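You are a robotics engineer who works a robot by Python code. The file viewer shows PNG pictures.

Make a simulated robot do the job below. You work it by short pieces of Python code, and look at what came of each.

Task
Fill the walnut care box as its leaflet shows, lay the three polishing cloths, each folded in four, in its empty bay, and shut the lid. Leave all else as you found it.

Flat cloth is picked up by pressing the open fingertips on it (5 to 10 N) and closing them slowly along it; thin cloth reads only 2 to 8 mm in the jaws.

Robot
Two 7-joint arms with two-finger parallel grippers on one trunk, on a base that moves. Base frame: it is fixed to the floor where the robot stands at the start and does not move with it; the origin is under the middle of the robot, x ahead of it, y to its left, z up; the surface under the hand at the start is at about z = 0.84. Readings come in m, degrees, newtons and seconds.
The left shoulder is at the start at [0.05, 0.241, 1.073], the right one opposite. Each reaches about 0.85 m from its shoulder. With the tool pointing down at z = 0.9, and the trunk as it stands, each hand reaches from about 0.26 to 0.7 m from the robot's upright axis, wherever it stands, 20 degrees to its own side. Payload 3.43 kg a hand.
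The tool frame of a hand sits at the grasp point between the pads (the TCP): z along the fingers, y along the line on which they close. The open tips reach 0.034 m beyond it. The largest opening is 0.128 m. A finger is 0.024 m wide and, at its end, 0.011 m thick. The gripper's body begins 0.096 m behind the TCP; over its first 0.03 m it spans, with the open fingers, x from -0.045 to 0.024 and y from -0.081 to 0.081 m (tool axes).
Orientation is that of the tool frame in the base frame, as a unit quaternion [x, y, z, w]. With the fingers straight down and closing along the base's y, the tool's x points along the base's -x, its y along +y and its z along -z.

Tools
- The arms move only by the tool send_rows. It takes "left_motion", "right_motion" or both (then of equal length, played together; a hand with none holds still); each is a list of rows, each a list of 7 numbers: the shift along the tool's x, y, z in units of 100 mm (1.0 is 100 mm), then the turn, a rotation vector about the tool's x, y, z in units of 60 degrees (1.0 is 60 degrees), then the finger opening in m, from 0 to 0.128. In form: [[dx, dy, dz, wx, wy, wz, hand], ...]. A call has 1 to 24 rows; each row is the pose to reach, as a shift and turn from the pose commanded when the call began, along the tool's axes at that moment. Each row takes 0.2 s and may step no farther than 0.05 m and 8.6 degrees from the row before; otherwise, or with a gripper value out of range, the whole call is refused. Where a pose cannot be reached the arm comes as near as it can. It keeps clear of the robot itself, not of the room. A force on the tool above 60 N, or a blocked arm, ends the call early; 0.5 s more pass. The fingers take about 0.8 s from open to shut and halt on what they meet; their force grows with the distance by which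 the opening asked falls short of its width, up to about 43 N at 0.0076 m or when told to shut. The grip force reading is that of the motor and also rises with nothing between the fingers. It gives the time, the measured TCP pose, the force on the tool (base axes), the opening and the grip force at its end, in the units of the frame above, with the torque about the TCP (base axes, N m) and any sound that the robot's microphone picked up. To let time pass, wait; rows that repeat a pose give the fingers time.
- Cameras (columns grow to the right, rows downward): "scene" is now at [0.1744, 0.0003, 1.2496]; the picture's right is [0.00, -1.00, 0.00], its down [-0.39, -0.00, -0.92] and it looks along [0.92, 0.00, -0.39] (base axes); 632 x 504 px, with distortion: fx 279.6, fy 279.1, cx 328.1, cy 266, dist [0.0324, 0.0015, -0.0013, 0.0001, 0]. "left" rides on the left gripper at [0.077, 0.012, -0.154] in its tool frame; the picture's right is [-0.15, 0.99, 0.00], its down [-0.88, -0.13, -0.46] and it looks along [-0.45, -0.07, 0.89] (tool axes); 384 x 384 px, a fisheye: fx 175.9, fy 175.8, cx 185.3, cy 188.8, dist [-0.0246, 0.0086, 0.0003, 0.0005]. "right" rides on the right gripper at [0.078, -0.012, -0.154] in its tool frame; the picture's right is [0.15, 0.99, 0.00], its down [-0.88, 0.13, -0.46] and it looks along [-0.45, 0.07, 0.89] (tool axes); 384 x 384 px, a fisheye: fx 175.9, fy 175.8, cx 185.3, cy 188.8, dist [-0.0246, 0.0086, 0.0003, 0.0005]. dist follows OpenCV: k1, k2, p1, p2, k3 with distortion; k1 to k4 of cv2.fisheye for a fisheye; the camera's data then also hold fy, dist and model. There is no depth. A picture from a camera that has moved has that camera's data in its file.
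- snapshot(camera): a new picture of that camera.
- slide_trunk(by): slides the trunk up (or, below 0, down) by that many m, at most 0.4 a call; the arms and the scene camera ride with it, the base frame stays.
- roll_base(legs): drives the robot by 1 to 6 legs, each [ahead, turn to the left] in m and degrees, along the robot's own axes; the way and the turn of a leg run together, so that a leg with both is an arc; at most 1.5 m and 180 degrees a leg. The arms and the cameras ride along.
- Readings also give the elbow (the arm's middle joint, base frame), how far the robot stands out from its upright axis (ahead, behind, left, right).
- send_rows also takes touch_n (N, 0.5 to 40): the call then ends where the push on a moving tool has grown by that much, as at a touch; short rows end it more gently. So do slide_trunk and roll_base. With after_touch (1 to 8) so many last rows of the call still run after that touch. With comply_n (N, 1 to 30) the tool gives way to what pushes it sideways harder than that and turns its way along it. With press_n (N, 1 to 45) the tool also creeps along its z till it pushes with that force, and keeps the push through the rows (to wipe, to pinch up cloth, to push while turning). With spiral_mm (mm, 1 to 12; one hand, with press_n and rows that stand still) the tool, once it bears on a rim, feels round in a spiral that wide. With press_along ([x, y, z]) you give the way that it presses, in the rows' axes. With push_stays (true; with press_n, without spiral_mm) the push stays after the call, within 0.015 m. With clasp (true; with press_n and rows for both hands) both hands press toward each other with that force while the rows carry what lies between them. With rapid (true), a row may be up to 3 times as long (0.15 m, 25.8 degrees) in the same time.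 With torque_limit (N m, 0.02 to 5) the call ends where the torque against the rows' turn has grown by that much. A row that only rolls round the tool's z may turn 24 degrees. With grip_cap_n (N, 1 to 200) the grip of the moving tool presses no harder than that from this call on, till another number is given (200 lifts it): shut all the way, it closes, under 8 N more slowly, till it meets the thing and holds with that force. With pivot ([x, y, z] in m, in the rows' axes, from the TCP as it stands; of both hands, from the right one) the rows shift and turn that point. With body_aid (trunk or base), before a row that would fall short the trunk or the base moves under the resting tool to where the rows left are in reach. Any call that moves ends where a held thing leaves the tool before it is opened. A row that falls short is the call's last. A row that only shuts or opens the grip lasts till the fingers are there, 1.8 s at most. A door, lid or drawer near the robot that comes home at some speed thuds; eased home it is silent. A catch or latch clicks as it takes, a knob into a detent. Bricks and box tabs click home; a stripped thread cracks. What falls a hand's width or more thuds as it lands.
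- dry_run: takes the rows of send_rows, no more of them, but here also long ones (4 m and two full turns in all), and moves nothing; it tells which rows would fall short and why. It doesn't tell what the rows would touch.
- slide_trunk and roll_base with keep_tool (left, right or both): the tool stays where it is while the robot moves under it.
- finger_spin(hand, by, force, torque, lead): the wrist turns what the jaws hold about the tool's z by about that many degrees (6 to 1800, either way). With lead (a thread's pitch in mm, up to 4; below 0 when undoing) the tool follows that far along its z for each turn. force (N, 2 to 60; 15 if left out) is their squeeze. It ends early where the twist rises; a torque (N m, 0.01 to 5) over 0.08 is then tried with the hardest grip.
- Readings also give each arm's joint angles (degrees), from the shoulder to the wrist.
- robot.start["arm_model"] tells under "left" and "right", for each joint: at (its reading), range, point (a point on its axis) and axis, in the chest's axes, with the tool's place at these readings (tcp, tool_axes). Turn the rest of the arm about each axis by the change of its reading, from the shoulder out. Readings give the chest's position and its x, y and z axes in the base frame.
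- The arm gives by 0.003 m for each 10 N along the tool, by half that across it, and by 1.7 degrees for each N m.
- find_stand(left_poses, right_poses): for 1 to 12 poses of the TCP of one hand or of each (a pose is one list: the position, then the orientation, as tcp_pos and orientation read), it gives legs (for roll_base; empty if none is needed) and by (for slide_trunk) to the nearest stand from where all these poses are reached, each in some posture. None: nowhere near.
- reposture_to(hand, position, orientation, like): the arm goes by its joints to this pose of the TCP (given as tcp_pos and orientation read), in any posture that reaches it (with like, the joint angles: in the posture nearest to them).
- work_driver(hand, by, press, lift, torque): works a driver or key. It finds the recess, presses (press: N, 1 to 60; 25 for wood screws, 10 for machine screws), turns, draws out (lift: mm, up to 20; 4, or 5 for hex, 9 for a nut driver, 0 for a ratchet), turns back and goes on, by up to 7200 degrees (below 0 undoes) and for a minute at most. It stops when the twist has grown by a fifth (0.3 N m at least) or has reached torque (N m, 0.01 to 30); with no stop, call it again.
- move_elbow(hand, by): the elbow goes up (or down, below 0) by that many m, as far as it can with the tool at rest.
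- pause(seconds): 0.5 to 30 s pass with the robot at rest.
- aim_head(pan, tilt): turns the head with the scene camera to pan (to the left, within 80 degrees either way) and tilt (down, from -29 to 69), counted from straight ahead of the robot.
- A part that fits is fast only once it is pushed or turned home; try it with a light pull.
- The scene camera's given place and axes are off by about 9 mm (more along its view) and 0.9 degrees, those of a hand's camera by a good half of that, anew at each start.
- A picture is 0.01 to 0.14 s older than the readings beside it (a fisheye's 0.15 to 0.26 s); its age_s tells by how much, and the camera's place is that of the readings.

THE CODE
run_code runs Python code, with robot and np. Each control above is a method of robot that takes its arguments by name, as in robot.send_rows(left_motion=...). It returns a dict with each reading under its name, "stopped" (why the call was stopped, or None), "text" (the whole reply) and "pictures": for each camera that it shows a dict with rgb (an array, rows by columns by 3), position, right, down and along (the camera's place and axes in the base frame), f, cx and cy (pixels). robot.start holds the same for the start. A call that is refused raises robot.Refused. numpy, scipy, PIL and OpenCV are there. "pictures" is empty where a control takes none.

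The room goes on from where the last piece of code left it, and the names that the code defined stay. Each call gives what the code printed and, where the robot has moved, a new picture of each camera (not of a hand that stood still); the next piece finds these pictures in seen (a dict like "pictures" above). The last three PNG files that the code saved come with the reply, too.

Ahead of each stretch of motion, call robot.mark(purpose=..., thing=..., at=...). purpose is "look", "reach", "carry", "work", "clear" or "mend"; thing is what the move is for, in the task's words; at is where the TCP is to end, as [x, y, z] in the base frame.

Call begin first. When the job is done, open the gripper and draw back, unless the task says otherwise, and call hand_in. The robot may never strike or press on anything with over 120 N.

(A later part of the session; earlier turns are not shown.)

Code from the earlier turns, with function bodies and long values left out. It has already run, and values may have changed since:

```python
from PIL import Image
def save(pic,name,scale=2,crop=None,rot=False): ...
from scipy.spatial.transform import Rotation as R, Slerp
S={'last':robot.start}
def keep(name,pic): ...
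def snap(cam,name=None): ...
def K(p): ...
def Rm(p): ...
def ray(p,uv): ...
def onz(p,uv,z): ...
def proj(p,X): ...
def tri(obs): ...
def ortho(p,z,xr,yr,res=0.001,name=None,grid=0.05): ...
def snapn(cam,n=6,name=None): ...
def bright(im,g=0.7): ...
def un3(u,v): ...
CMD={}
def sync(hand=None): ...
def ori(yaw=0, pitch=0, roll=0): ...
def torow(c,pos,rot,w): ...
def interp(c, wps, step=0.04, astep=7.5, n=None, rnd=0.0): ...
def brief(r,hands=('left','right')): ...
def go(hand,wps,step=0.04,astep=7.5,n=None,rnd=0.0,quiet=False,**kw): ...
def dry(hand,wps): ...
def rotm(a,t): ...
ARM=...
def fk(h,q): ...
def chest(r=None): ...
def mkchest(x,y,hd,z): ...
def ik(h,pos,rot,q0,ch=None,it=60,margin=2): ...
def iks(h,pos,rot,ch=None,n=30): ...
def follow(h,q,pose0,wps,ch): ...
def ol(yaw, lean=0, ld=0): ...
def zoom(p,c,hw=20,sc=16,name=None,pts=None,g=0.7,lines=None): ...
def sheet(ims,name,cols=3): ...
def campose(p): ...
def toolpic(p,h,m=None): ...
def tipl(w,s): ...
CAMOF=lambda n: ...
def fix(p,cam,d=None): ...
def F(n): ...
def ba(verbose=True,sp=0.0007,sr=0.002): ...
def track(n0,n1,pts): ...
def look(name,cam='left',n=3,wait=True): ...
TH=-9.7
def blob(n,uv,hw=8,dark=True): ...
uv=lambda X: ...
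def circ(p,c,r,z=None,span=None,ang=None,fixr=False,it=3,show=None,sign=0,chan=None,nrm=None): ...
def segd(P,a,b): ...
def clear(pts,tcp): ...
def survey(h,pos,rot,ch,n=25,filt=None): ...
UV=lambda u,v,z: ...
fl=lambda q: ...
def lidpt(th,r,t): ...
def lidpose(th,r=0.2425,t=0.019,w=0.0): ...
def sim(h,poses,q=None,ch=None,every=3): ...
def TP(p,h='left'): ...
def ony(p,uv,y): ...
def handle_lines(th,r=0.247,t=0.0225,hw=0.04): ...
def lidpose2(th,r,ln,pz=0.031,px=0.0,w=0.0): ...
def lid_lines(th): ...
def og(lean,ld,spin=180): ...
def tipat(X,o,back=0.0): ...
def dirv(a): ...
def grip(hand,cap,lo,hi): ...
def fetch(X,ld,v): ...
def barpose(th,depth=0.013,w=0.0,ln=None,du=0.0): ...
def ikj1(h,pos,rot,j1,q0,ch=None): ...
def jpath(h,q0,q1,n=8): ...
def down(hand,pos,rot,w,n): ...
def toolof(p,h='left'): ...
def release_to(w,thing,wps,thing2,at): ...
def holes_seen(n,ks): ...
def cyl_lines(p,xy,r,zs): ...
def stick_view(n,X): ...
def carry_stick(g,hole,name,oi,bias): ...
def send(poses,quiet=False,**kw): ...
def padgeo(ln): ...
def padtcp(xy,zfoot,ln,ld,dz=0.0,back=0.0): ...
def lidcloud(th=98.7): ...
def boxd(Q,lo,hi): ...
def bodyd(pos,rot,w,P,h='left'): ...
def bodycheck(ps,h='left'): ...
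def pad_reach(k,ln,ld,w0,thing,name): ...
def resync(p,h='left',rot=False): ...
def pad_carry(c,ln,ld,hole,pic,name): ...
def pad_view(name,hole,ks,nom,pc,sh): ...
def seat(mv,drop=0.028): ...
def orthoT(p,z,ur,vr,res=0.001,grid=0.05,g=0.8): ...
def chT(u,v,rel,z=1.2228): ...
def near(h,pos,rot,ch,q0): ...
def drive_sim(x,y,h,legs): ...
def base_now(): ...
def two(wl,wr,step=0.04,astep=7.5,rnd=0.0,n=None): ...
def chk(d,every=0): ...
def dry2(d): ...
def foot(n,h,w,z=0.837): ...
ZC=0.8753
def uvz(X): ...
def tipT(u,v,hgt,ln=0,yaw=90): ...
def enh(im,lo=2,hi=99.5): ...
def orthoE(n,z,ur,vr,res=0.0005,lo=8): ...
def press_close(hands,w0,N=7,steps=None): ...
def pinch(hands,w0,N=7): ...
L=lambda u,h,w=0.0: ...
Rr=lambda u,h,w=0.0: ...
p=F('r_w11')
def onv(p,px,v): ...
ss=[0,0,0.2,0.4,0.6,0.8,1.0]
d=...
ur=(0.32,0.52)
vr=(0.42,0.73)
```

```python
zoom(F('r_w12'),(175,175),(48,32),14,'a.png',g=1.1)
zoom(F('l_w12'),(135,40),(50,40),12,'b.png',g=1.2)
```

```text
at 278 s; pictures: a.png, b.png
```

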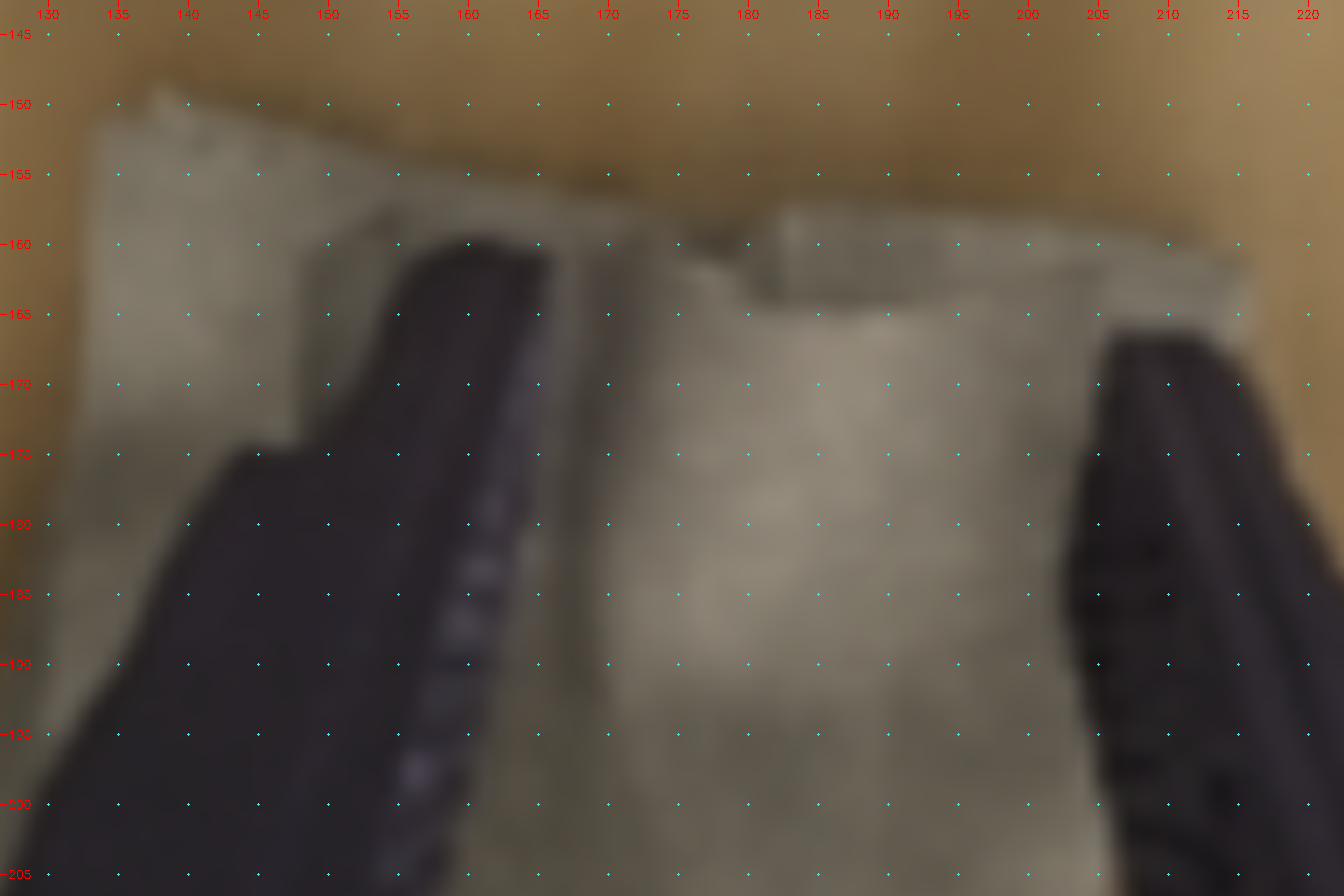

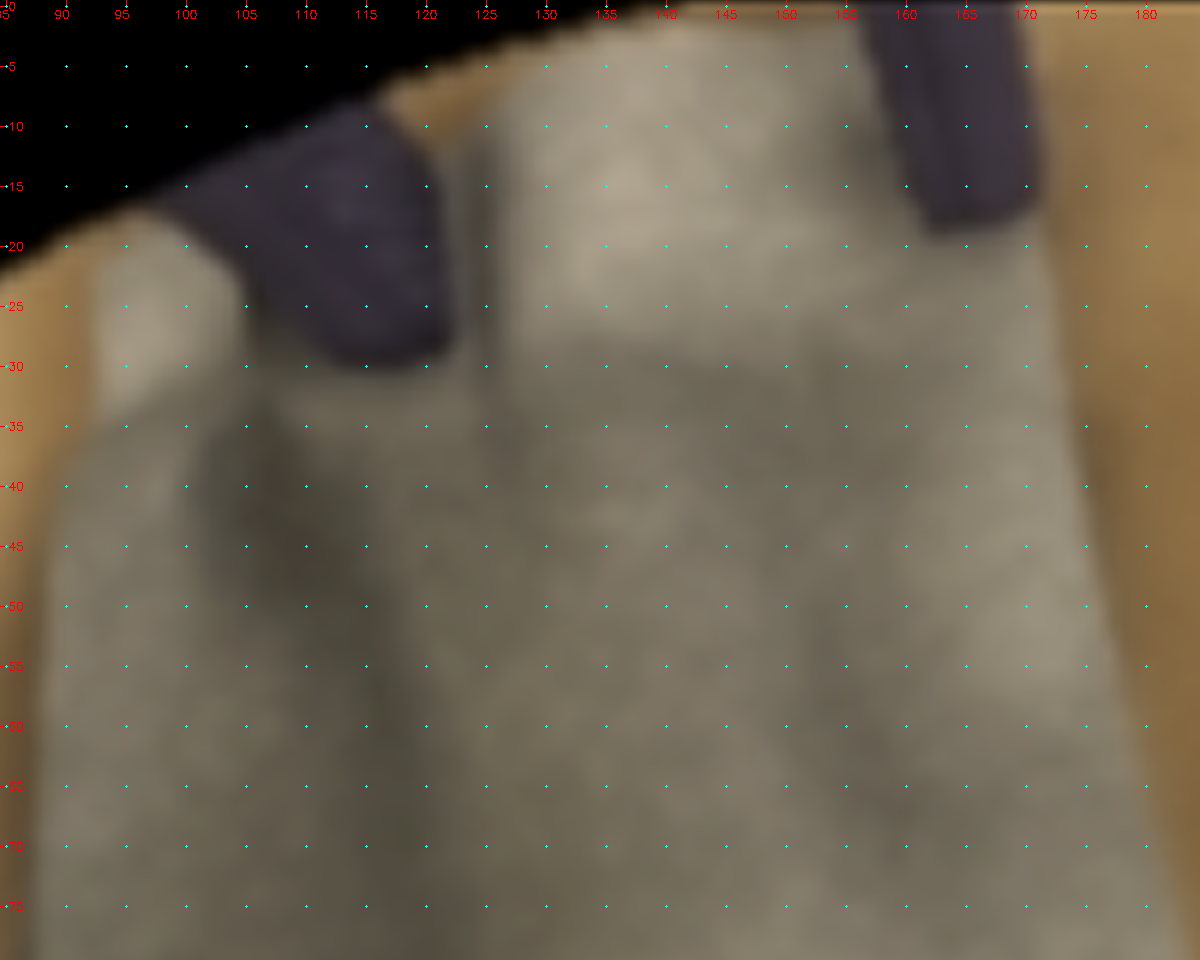

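```python
for h in ('left','right'): CMD[h][0]=np.array(S['last'][h+'_tcp_pos'])
d=two([L(0.378,0.02,0.042),(*tipT(0.385,0.68,0.09),0.042)],[Rr(0.403,0.02,0.042),(*tipT(0.41,0.48,0.075),0.042)],n=4)
robot.mark(purpose='clear',thing='white polishing cloth',at=list(map(float,d['right'][-1][0])))
r=send(d,quiet=True)
ps=look('sc_w13','scene'); pl=snapn('left',3,'l_w13'); pr=snapn('right',3,'r_w13')
sheet([orthoE('sc_w13',0.840,ur,vr,0.0005),orthoE('l_w13',0.840,ur,vr,0.0005),orthoE('r_w13',0.840,ur,vr,0.0005)],'a.png',2)
zoom(F('r_w13'),(180,155),(48,32),14,'b.png',g=1.1)
zoom(F('sc_w13'),(300,310),(50,40),12,'c.png',g=1.0)
```

```text
at 280 s; pictures: scene, right, left, a.png, b.png, c.png
```

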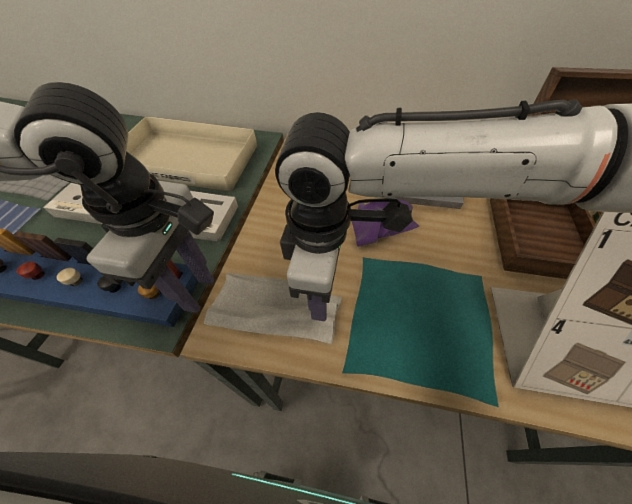

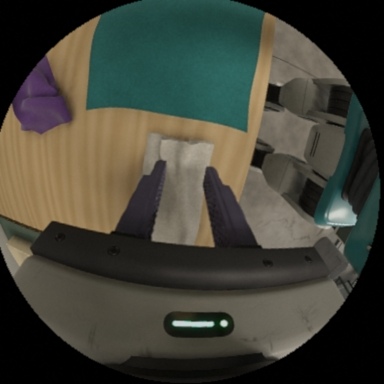

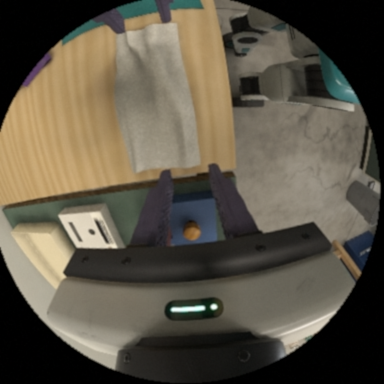

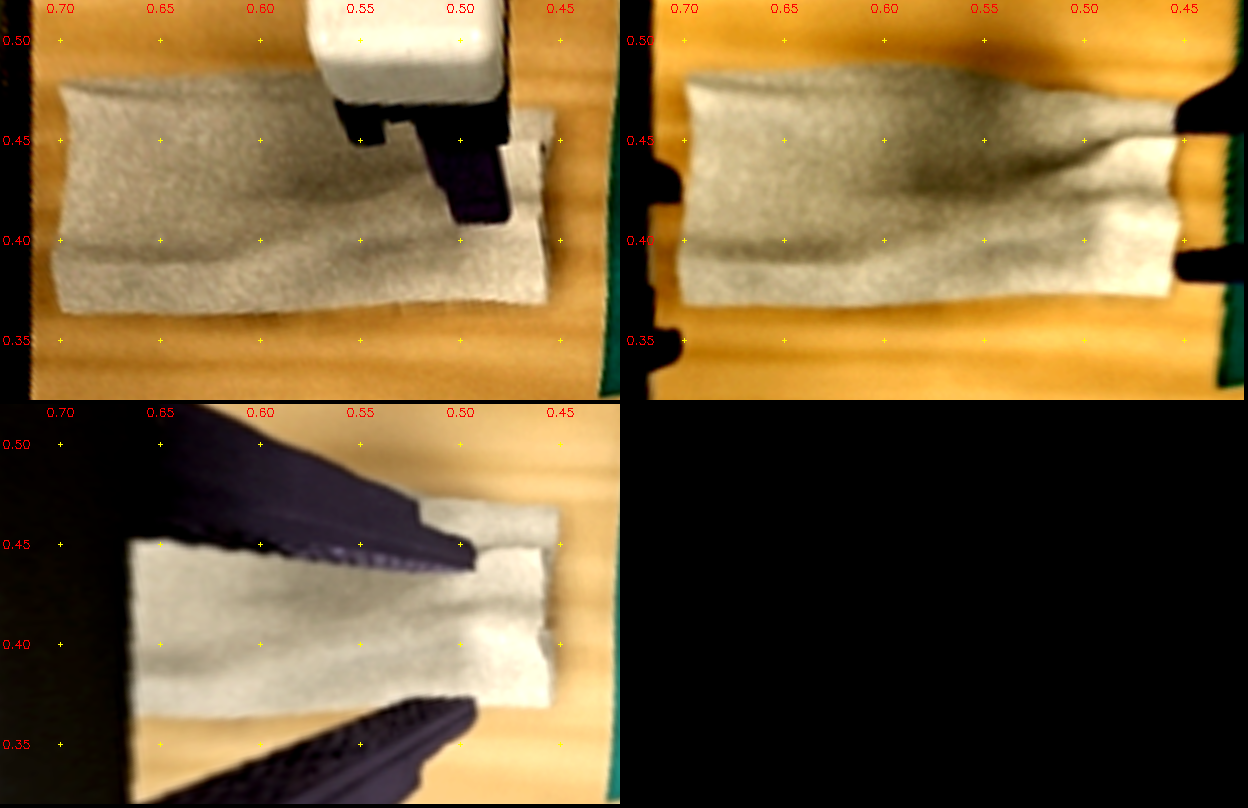

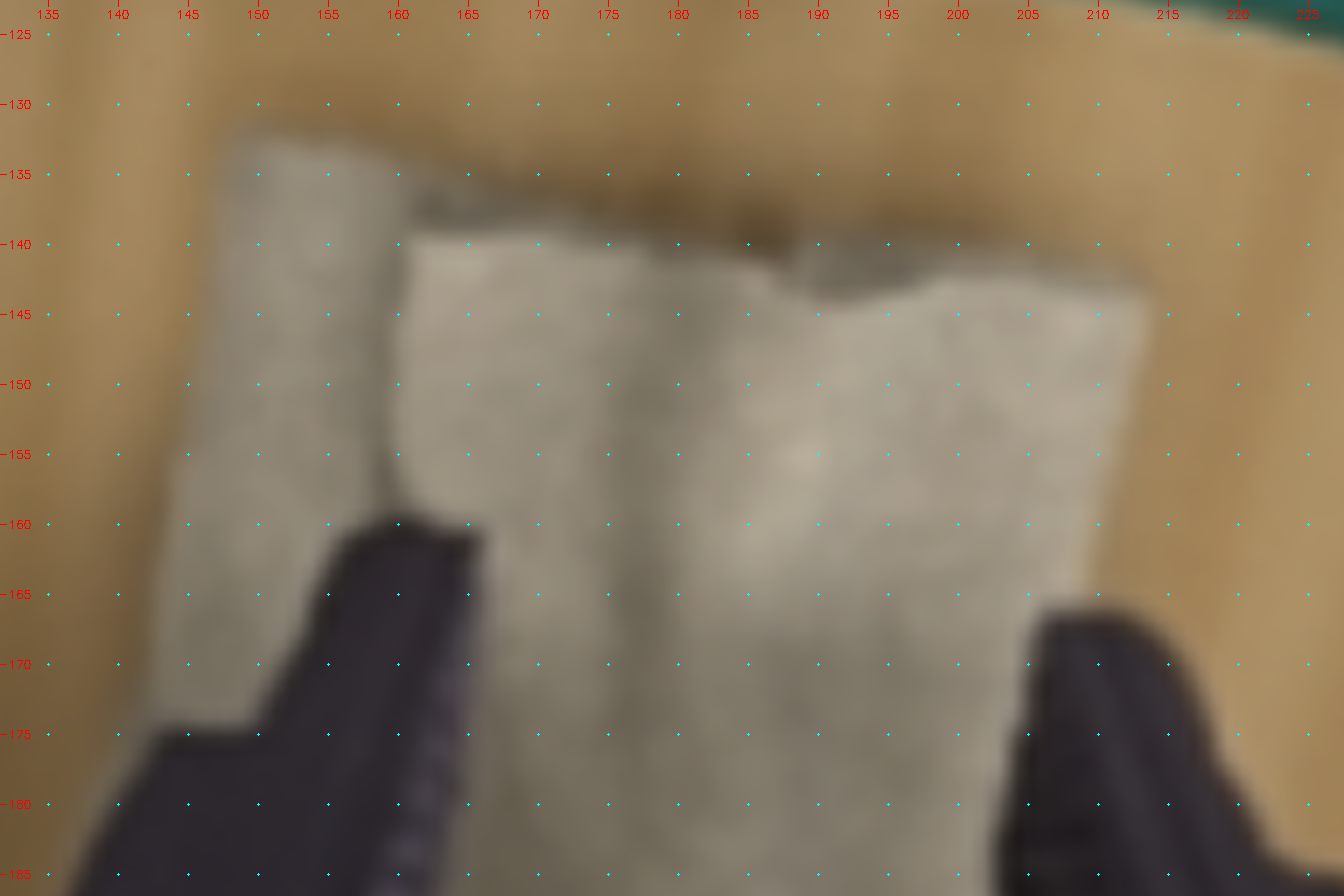

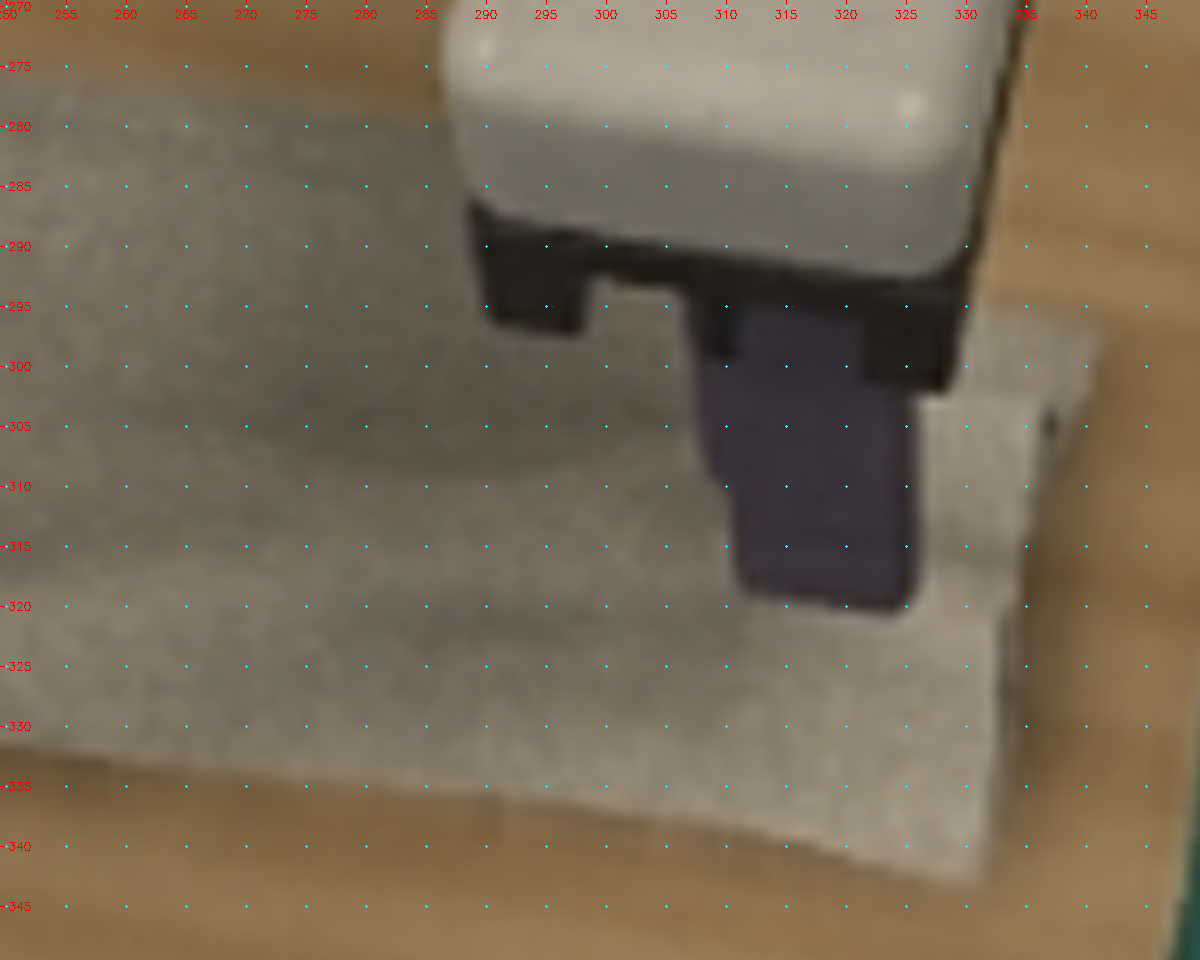

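```python
Rr2=lambda h,w:(*tipT(0.4195,0.473,h),w)
robot.mark(purpose='work',thing='white polishing cloth',at=list(map(float,Rr2(0,0)[0])))
r=go('right',[Rr2(0.03,0.066),Rr2(0.005,0.066)],n=4,quiet=True)
r=send({'right':[Rr2(0.005,w) for w in (0.066,0.066,0.066,0.072,0.078,0.084,0.089,0.094,0.094)]},press_n=5)
pr=look('r_w14','right'); pl=snapn('left',3,'l_w14'); ps=snapn('scene',3,'sc_w14')
sheet([orthoE('sc_w14',0.840,ur,vr,0.0005),orthoE('l_w14',0.840,ur,vr,0.0005),orthoE('r_w14',0.840,ur,vr,0.0005)],'a.png',2)
zoom(F('r_w14'),(185,175),(70,35),10,'b.png',g=1.1)
```

```text
t 283.4 stopped None
right [0.4928, 0.3967, 0.8765] [-0.647, 0.763, -0.001, 0.002] F [0.5, -0.3, 4.8] T [0.07, 0.09, 0.03] w 0.0942 g 0.0 q [83.0, 1.6, -102.8, 89.8, 82.6, -77.0, -1.1] elb [0.419, 0.113, 1.182]
  > right joints allow a turn about the tool's z of: [190.0, -170.0]
at 284 s; pictures: scene, right, a.png, b.png
```

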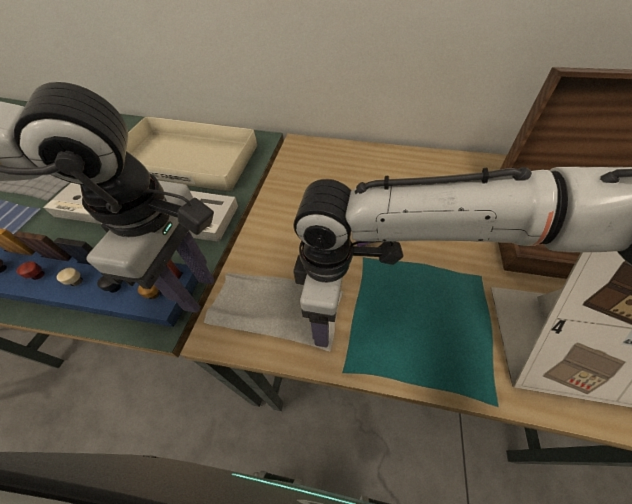

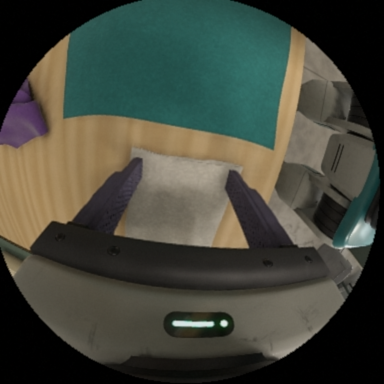

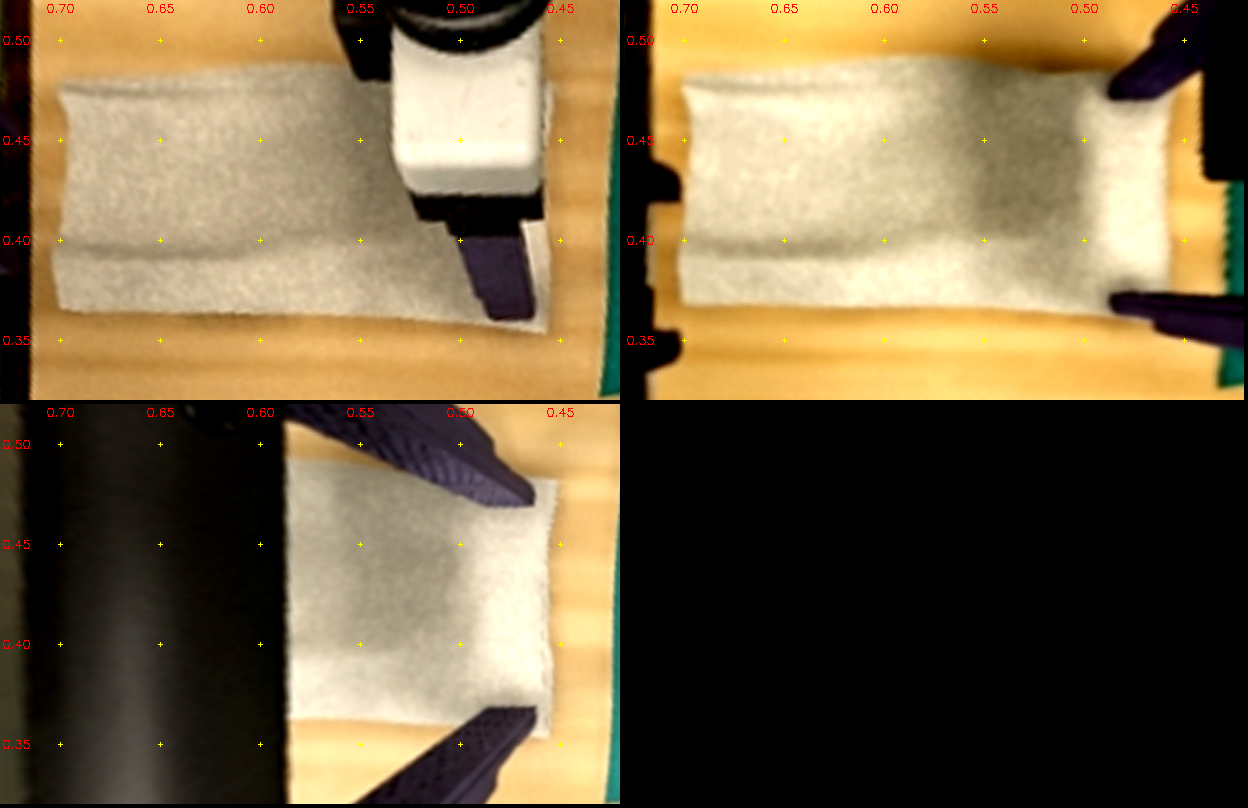

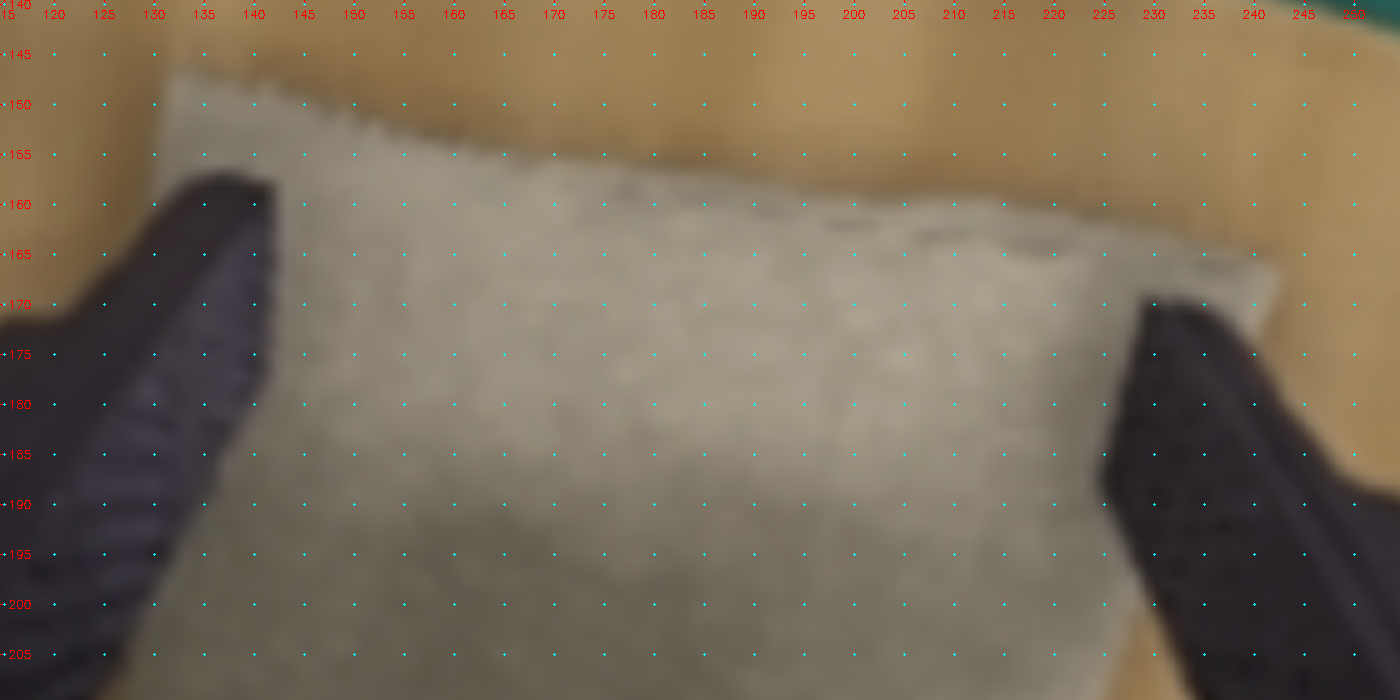

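```python
print(base_now(), chest())
```

```text
(np.float64(0.1088), np.float64(0.4043), np.float64(-10.346871140379934)) (array([0.1088, 0.4043, 1.2244]), array([[ 0.9837,  0.1796, -0.0002],
       [-0.1796,  0.9837, -0.    ],
       [ 0.0002,  0.0001,  1.    ]]))
at 284 s; pictures: none, as the robot has not moved
```

```python
def tipB(u,v,hgt,ln,yaw):
    o=ol(TH+yaw,ln,TH-90); return tipat(UV(u,v,ZC-0.034+hgt),o),o
def rotbase(pose,deg,b=None):
    b=np.array([*base_now()[:2],0]) if b is None else b; Rz=R.from_euler('z',deg,degrees=True)
    return (b+Rz.apply(np.array(pose[0])-b),Rz*pose[1],pose[2])
def laypath(u,v0,h0,yaw,ln=32):
    return [(*tipB(u,v0+0.01,h0+0.17,10,yaw),0.0),(*tipB(u,v0,h0+0.112,15,yaw),0.0),(*tipB(u,v0+0.025,h0+0.07,22,yaw),0.0),(*tipB(u,v0+0.06,h0+0.038,28,yaw),0.0),(*tipB(u,v0+0.098,h0+0.02,ln,yaw),0.0)]
for yaw in (0,180):
  for turn in (25,35):
    print('--- yaw',yaw,'turn',turn)
    p1=interp(CMD['right'],[(*tipT(0.4195,0.473,0.025),0.094),(*tipT(0.427,0.578,0.04,0,yaw),0.04),(*tipT(0.427,0.578,0.0,0,yaw),0.04),(*tipT(0.45,0.50,0.18,0,yaw),0.0)])
    q=sim('right',p1,every=0); 
    x,y,hd=base_now(); ch=mkchest(x,y,hd+turn,1.2244)
    c=rotbase(p1[-1],turn); print(np.round(uvz(c[0]),3))
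    p2=interp(c,laypath(0.70,-0.028,0.008,yaw))
    q=sim('right',p2,q,ch,every=6); bodycheck(p2,'right')
```

```text
--- yaw 0 turn 25
min clearance [0.142 0.142 0.32 ] max err 0.0 end q [ 97.  -3. -85.  80.  96. -95.  83.]
[0.376 0.666 1.055]
0 [0.494 0.555 1.055] [ 96.   4. -85.  87.  96. -96.  84.] 0.0 [0.52 0.26 1.26] [0.238 0.245 0.478]
6 [0.559 0.324 1.054] [  96.   44.  -85.  110.   97. -101.   75.] 0.0 [0.5  0.05 1.25] [0.15  0.15  0.258]
12 [0.625 0.094 1.054] [  96.   72.  -86.  101.   89. -104.   45.] 0.0 [ 0.4  -0.07  1.24] [0.17  0.156 0.109]
18 [ 0.688 -0.131  1.046] [  97.   73.  -89.   59.   77. -100.    8.] 0.0 [ 0.4  -0.07  1.24] [0.171 0.149 0.193]
23 [ 0.705 -0.031  0.898] [ 80.  57. -99.  67.  66. -91.  38.] 0.0 [ 0.46 -0.01  1.19] [0.102 0.065 0.205]
min clearance [0.102 0.065 0.109] max err 0.0001 end q [ 80.  57. -99.  67.  66. -91.  38.]
body: lid 0.085 leaflet 0.084
--- yaw 0 turn 35
min clearance [0.142 0.142 0.32 ] max err 0.0 end q [ 97.  -3. -85.  80.  96. -95.  83.]
[0.328 0.721 1.055]
0 [0.456 0.617 1.055] [ 96.   4. -85.  89.  96. -96.  86.] 0.0 [0.54 0.33 1.26] [0.272 0.305 0.54 ]
6 [0.527 0.391 1.054] [  96.   47.  -84.  119.   99. -101.   85.] 0.0 [0.55 0.11 1.25] [0.152 0.154 0.317]
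12 [0.597 0.164 1.054] [  96.   84.  -84.  118.   93. -106.   55.] 0.0 [ 0.43 -0.05  1.23] [0.15  0.149 0.125]
18 [ 0.667 -0.063  1.053] [  95.   94.  -84.   84.   80. -105.   19.] 0.0 [ 0.38 -0.08  1.23] [0.171 0.146 0.163]
24 [ 0.699 -0.066  0.915] [ 81.  81. -98.  77.  68. -89.  35.] 0.0001 [ 0.44 -0.04  1.21] [0.125 0.083 0.199]
25 [ 0.705 -0.031  0.898] [  79.   75. -100.   77.   67.  -90.   42.] 0.0 [ 0.47 -0.02  1.2 ] [0.108 0.075 0.205]
min clearance [0.108 0.075 0.103] max err 0.0001 end q [  79.   75. -100.   77.   67.  -90.   42.]
body: lid 0.085 leaflet 0.083
--- yaw 180 turn 25
min clearance [0.143 0.143 0.32 ] max err 0.0 end q [ 99.  -3. -88.  80.  99. -93. -97.]
[0.376 0.666 1.055]
0 [0.494 0.555 1.055] [ 99.   4. -89.  87.  99. -93. -96.] 0.0 [0.52 0.26 1.27] [0.245 0.254 0.478]
6 [0.559 0.324 1.054] [ 100.   44.  -90.  110.   99.  -98. -105.] 0.0 [0.49 0.05 1.27] [0.164 0.164 0.258]
12 [0.625 0.094 1.054] [ 101.   72.  -92.  101.   90. -103. -135.] 0.0 [ 0.4  -0.07  1.25] [0.177 0.161 0.109]
18 [ 0.688 -0.131  1.046] [ 120.   71. -124.   60.   90.  -92. -170.] 0.0022 [ 0.39 -0.07  1.27] [0.202 0.172 0.192]
23 [ 0.705 -0.031  0.898] [  98.   52. -132.   67.   83.  -80. -138.] 0.0001 [0.47 0.01 1.24] [0.143 0.099 0.205]
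min clearance [0.143 0.099 0.109] max err 0.0022 end q [  98.   52. -132.   67.   83.  -80. -138.]
body: lid 0.031 leaflet 0.082
--- yaw 180 turn 35
min clearance [0.143 0.143 0.32 ] max err 0.0 end q [ 99.  -3. -88.  80.  99. -93. -97.]
[0.328 0.721 1.055]
0 [0.456 0.617 1.055] [ 99.   4. -88.  89.  99. -93. -95.] 0.0 [0.54 0.33 1.27] [0.276 0.311 0.54 ]
6 [0.527 0.391 1.054] [100.  47. -89. 119. 101. -97. -96.] 0.0 [0.55 0.11 1.27] [0.165 0.168 0.317]
12 [0.597 0.164 1.054] [ 102.   84.  -90.  118.   93. -105. -125.] 0.0 [ 0.43 -0.05  1.23] [0.153 0.151 0.125]
18 [ 0.667 -0.063  1.053] [ 102.   94.  -90.   84.   79. -105. -161.] 0.0 [ 0.38 -0.08  1.22] [0.169 0.145 0.163]
24 [ 0.699 -0.066  0.915] [  21.   70.  -17.   77.   45. -103. -155.] 0.0 [ 0.43 -0.03  1.13] [0.081 0.024 0.199]
25 [ 0.705 -0.031  0.898] [  27.   64.  -23.   77.   38. -107. -152.] 0.0001 [ 0.44 -0.01  1.1 ] [0.058 0.004 0.205]
min clearance [0.058 0.004 0.103] max err 0.002 end q [  27.   64.  -23.   77.   38. -107. -152.]
body: lid 0.031 leaflet 0.078
at 284 s; pictures: none, as the robot has not moved
```

```python
def elbow_up(h,pos,rot,q,ch,dz):
    q=np.array(q,float); q,e,pts=ik(h,pos,rot,q,ch); z0=pts[3][2]
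    for k in range(200):
        t,Rr,P,axs=fk(h,q); J=np.r_[np.cross(axs,t-P).T,0.3*axs.T]; n=np.linalg.svd(J)[2][-1]
        best=None
        for s in (1,-1):
            q2,e2,p2=ik(h,pos,rot,q+s*n*1.0,ch)
            if e2<1e-3 and (best is None or p2[3][2]>best[1][3][2]): best=(q2,p2)
        if best is None or best[1][3][2]<=pts[3][2]+1e-5: break
        q,pts=best
        if pts[3][2]-z0>=dz: break
    return q,pts
yaw=0
p1=interp(CMD['right'],[(*tipT(0.4195,0.473,0.025),0.094),(*tipT(0.427,0.578,0.04,0,yaw),0.04),(*tipT(0.427,0.578,0.0,0,yaw),0.04),(*tipT(0.52,0.40,0.18,0,yaw),0.0)])
q1=sim('right',p1,every=0)
for turn in (20,30,40):
  for dz in (0.04,0.08):
    x,y,hd=base_now(); ch=mkchest(x,y,hd+turn,1.2244)
    c=rotbase(p1[-1],turn); q,pts=elbow_up('right',c[0],c[1],q1,ch,dz)
    print('turn',turn,'dz',dz,np.round(uvz(c[0]),3),q.round(0),np.round(uvz(pts[3]),3))
    p2=interp(c,laypath(0.70,-0.028,0.008,yaw))
    q=sim('right',p2,q,ch,every=0); print(np.round(uvz(ik('right',p2[-1][0],p2[-1][1],q,ch)[2][3]),3))
print(ARM['right']['rg'])
```

```text
min clearance [0.142 0.142 0.243] max err 0.0 end q [ 97.  11. -87.  80.  96. -95.  68.]
turn 20 dz 0.04 [0.497 0.565 1.055] [105.  11. -99.  80. 106. -87.  67.] [0.46  0.267 1.303]
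min clearance [0.126 0.083 0.133] max err 0.0001 end q [  91.   45. -120.   60.   79.  -84.   38.]
[0.454 0.089 1.218]
turn 20 dz 0.08 [0.497 0.565 1.055] [ 114.    9. -111.   80.  117.  -79.   64.] [0.446 0.274 1.342]
min clearance [0.148 0.099 0.133] max err 0.0001 end q [  98.   41. -137.   60.   91.  -77.   39.]
[0.46  0.106 1.244]
turn 30 dz 0.04 [0.464 0.643 1.055] [105.  11. -99.  80. 106. -87.  67.] [0.48  0.343 1.303]
min clearance [0.13  0.092 0.131] max err 0.0001 end q [  95.   63. -123.   73.   76.  -84.   43.]
[0.468 0.072 1.227]
turn 30 dz 0.08 [0.464 0.643 1.055] [ 114.    9. -111.   80.  117.  -79.   64.] [0.464 0.346 1.342]
min clearance [0.156 0.11  0.131] max err 0.0001 end q [ 106.   58. -142.   73.   85.  -77.   44.]
[0.476 0.09  1.256]
turn 40 dz 0.04 [0.418 0.713 1.055] [105.  11. -99.  80. 106. -87.  67.] [0.486 0.42  1.303]
min clearance [0.128 0.089 0.126] max err 0.0001 end q [ 103.   82. -129.   81.   71.  -86.   44.]
[0.471 0.065 1.226]
turn 40 dz 0.08 [0.418 0.713 1.055] [ 114.    9. -111.   80.  117.  -79.   64.] [0.47  0.421 1.342]
min clearance [0.127 0.087 0.126] max err 0.0001 end q [ 110.   81. -138.   81.   73.  -84.   44.]
[0.473 0.068 1.233]
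[[ -66.  170.]
 [ -23.  147.]
 [-147.  147.]
 [   2.  144.]
 [-164.  164.]
 [-115.  115.]
 [-172.  172.]]
at 284 s; pictures: none, as the robot has not moved
```

```python
CMD['right'][0]=np.array(S['last']['right_tcp_pos'])
wl=[(*tipT(0.38,0.80,0.17,0,60),0.042),(*tipT(0.38,0.86,0.22,0,30),0.04)]
wr=[(*tipT(0.4195,0.473,0.025),0.094),(*tipT(0.423,0.51,0.045,0,50),0.06),(*tipT(0.427,0.578,0.03,0,0),0.04)]
d=two(wl,wr,rnd=0.4,astep=8)
print(len(d['left'])); chk(d); dry2(d)
for a,b in zip(d['left'],d['right']): print(np.round(uvz(a[0]),3),np.round(uvz(b[0]),3))
robot.mark(purpose='reach',thing='white polishing cloth',at=list(map(float,d['right'][-1][0])))
r=send(d)
pr=look('r_w15','right'); ps=snapn('scene',3,'sc_w15')
im=orthoE('r_w15',0.840,ur,vr,0.0004); Image.fromarray(im).save('a.png')
```

```text
12
left min clearance [0.65  0.566 0.545] max err 0.0 end q [ 103.   89.  -82.  113.  -81.  109. -124.]
body: lid 0.663 leaflet 0.453
right min clearance [0.142 0.142 0.32 ] max err 0.0 end q [ 82. -18. -98.  66.  85. -82.  84.]
body: lid 0.462 leaflet 0.211
every row is in reach
[0.384 0.7   0.979] [0.42  0.476 0.902]
[0.383 0.72  0.992] [0.42  0.483 0.906]
[0.382 0.74  1.005] [0.421 0.491 0.91 ]
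[0.382 0.76  1.019] [0.422 0.498 0.914]
[0.381 0.78  1.032] [0.423 0.505 0.918]
[0.38  0.798 1.044] [0.423 0.514 0.919]
[0.38  0.81  1.054] [0.424 0.524 0.917]
[0.38  0.82  1.062] [0.424 0.535 0.915]
[0.38 0.83 1.07] [0.425 0.546 0.912]
[0.38  0.84  1.079] [0.426 0.557 0.91 ]
[0.38  0.85  1.087] [0.426 0.567 0.908]
[0.38  0.86  1.095] [0.427 0.578 0.905]
t 287.1 stopped None
left [0.5199, 0.7834, 1.0941] [-0.179, 0.984, 0.001, -0.002] F [0.3, 1.3, -1.3] T [-0.34, -0.13, 0.07] w 0.0388 g 0.0 q [99.1, 89.2, -78.8, 113.4, -81.5, 108.8, -123.5] elb [0.28, 0.933, 1.232]
right [0.5184, 0.4973, 0.9031] [0.085, 0.996, -0.003, 0.0] F [-1.1, 1.2, -0.3] T [-0.08, -0.23, 0.05] w 0.0403 g 0.1 q [81.7, -17.8, -97.2, 65.4, 84.7, -82.8, 83.5] elb [0.416, 0.219, 1.18]
  > left joints allow a turn about the tool's z of: [40.0, -290.0]
  > right joints allow a turn about the tool's z of: [90.0, -60.0]
at 288 s; pictures: scene, right, left, a.png
```

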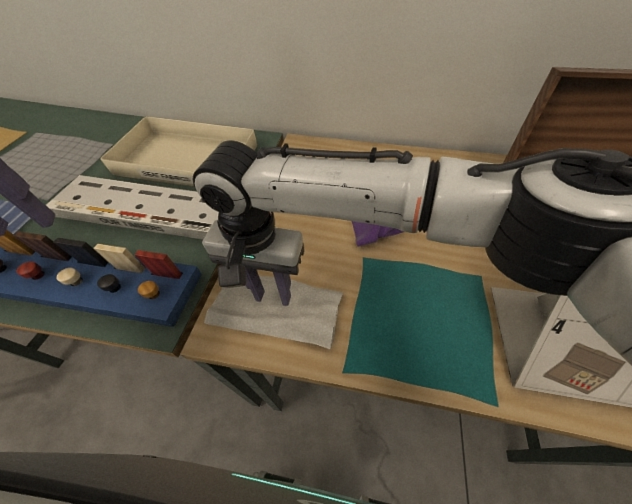

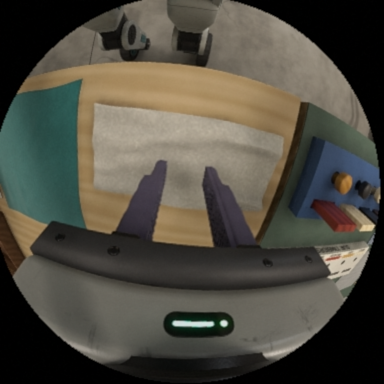

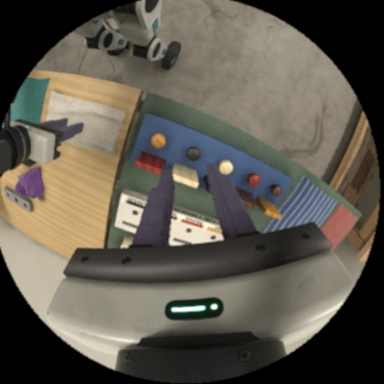

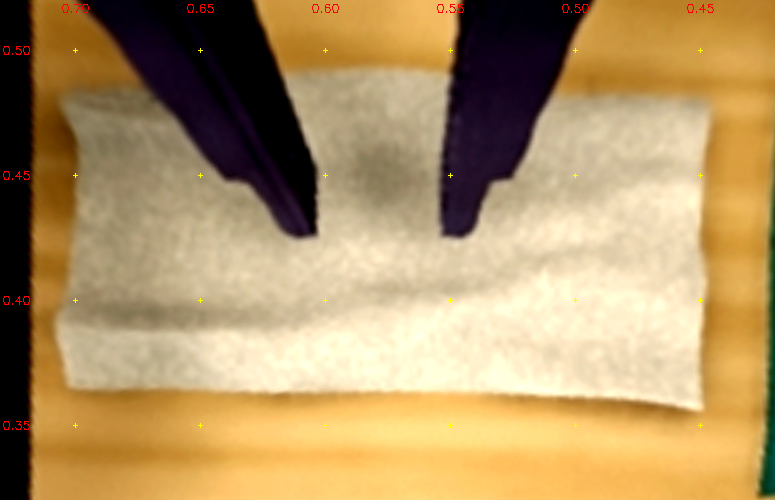

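```python
robot.mark(purpose='reach',thing='white polishing cloth',at=list(map(float,tipT(0.428,0.576,0.0,0,0)[0])))
r=go('right',[(*tipT(0.428,0.576,0.006,0,0),0.04)],n=2,quiet=True)
r=pinch(['right'],0.04,8)
if r['right_width']>0.0015:
    CMD['right'][0]=np.array(r['right_tcp_pos'])
    robot.mark(purpose='work',thing='white polishing cloth',at=list(map(float,tipT(0.44,0.565,0.18,0,0)[0])))
    r=go('right',[(*tipT(0.428,0.576,0.11,0,0),0.0),(*tipT(0.44,0.565,0.18,0,0),0.0)],step=0.022)
pr=look('r_w16','right'); ps=snapn('scene',3,'sc_w16'); pl=snapn('left',3,'l_w16')
zoom(F('sc_w16'),(262,290),(60,55),8,'a.png',g=0.9)
sheet([zoom(F('r_w16'),(187,150),(50,50),7,g=1.0),zoom(F('l_w16'),(60,120),(50,50),7,g=1.0)],'b.png',2)
```

```text
pinched [('right', 0.8757, 8.2, 0.0015)] None
at 301 s; pictures: scene, right, a.png, b.png
```

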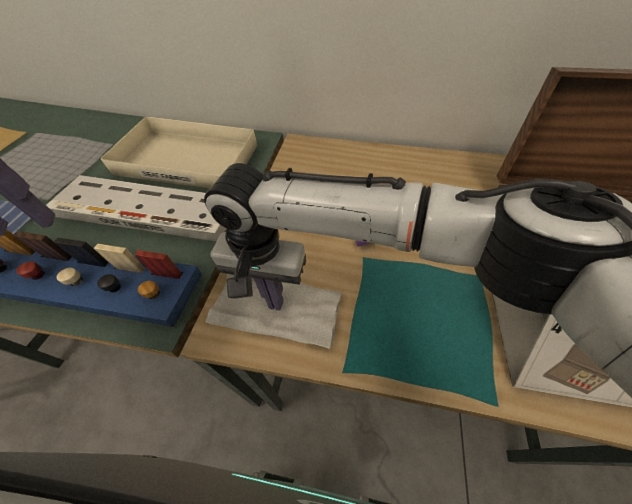

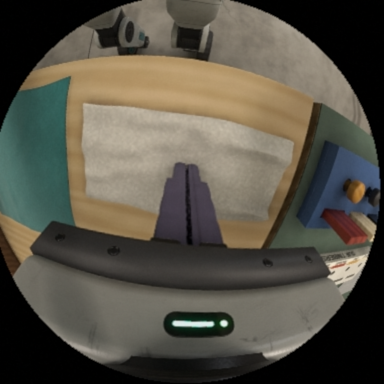

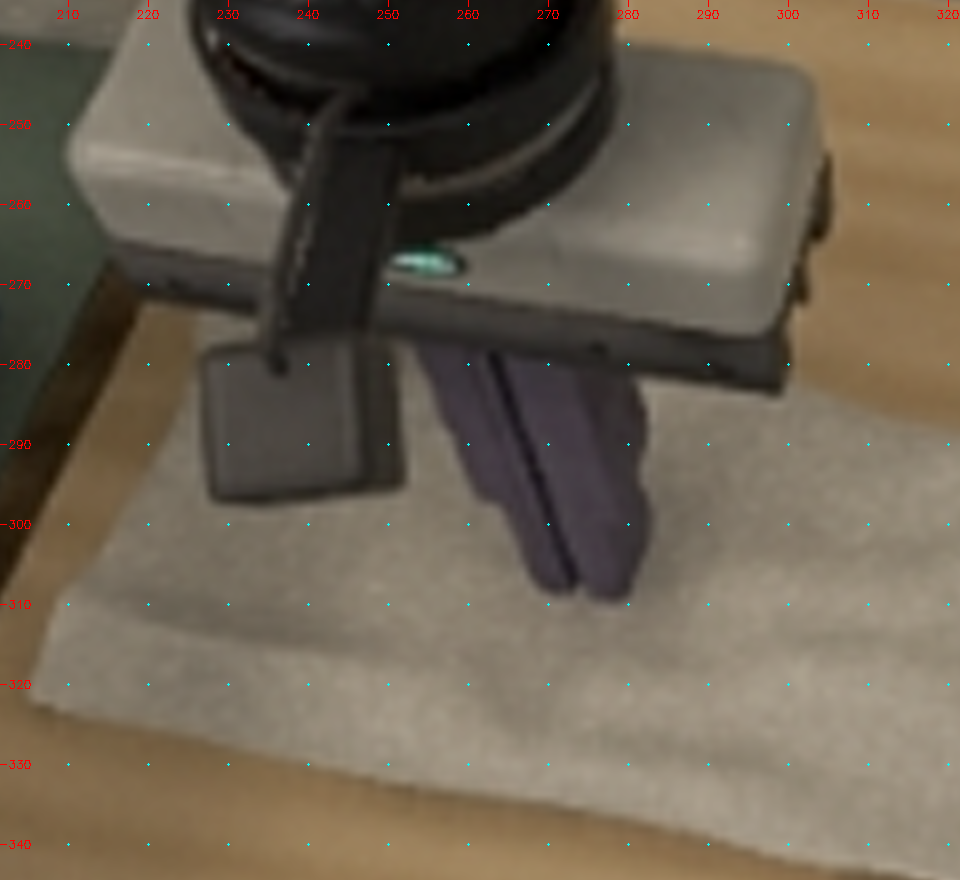

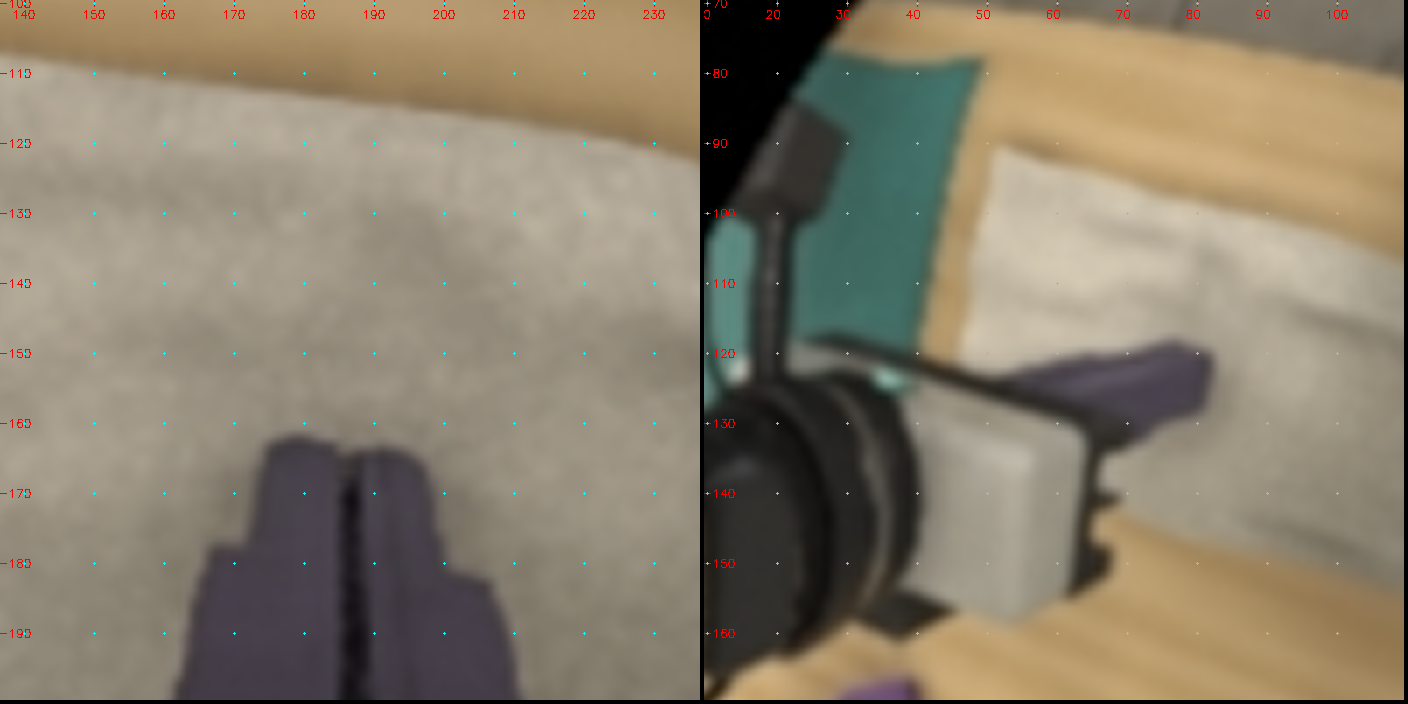

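```python
sheet([orthoE('r_w15',0.840,ur,vr,0.0005),orthoE('r_w16',0.840,ur,vr,0.0005),orthoE('sc_w15',0.840,ur,vr,0.0005),orthoE('sc_w16',0.840,ur,vr,0.0005)],'a.png',2)
brief(S['last'],('right',))
zoom(F('r_w16'),(187,170),(22,22),20,'b.png',g=0.8)
```

```text
t 300.6 stopped None
right [0.5189, 0.4964, 0.8757] [0.084, 0.996, -0.001, 0.0] F [0.9, -0.3, 8.4] T [0.03, -0.01, 0.06] w 0.0015 g 1.8 q [77.3, -17.9, -97.4, 63.5, 80.7, -81.8, 82.2] elb [0.412, 0.22, 1.158]
at 301 s; pictures: a.png, b.png
```

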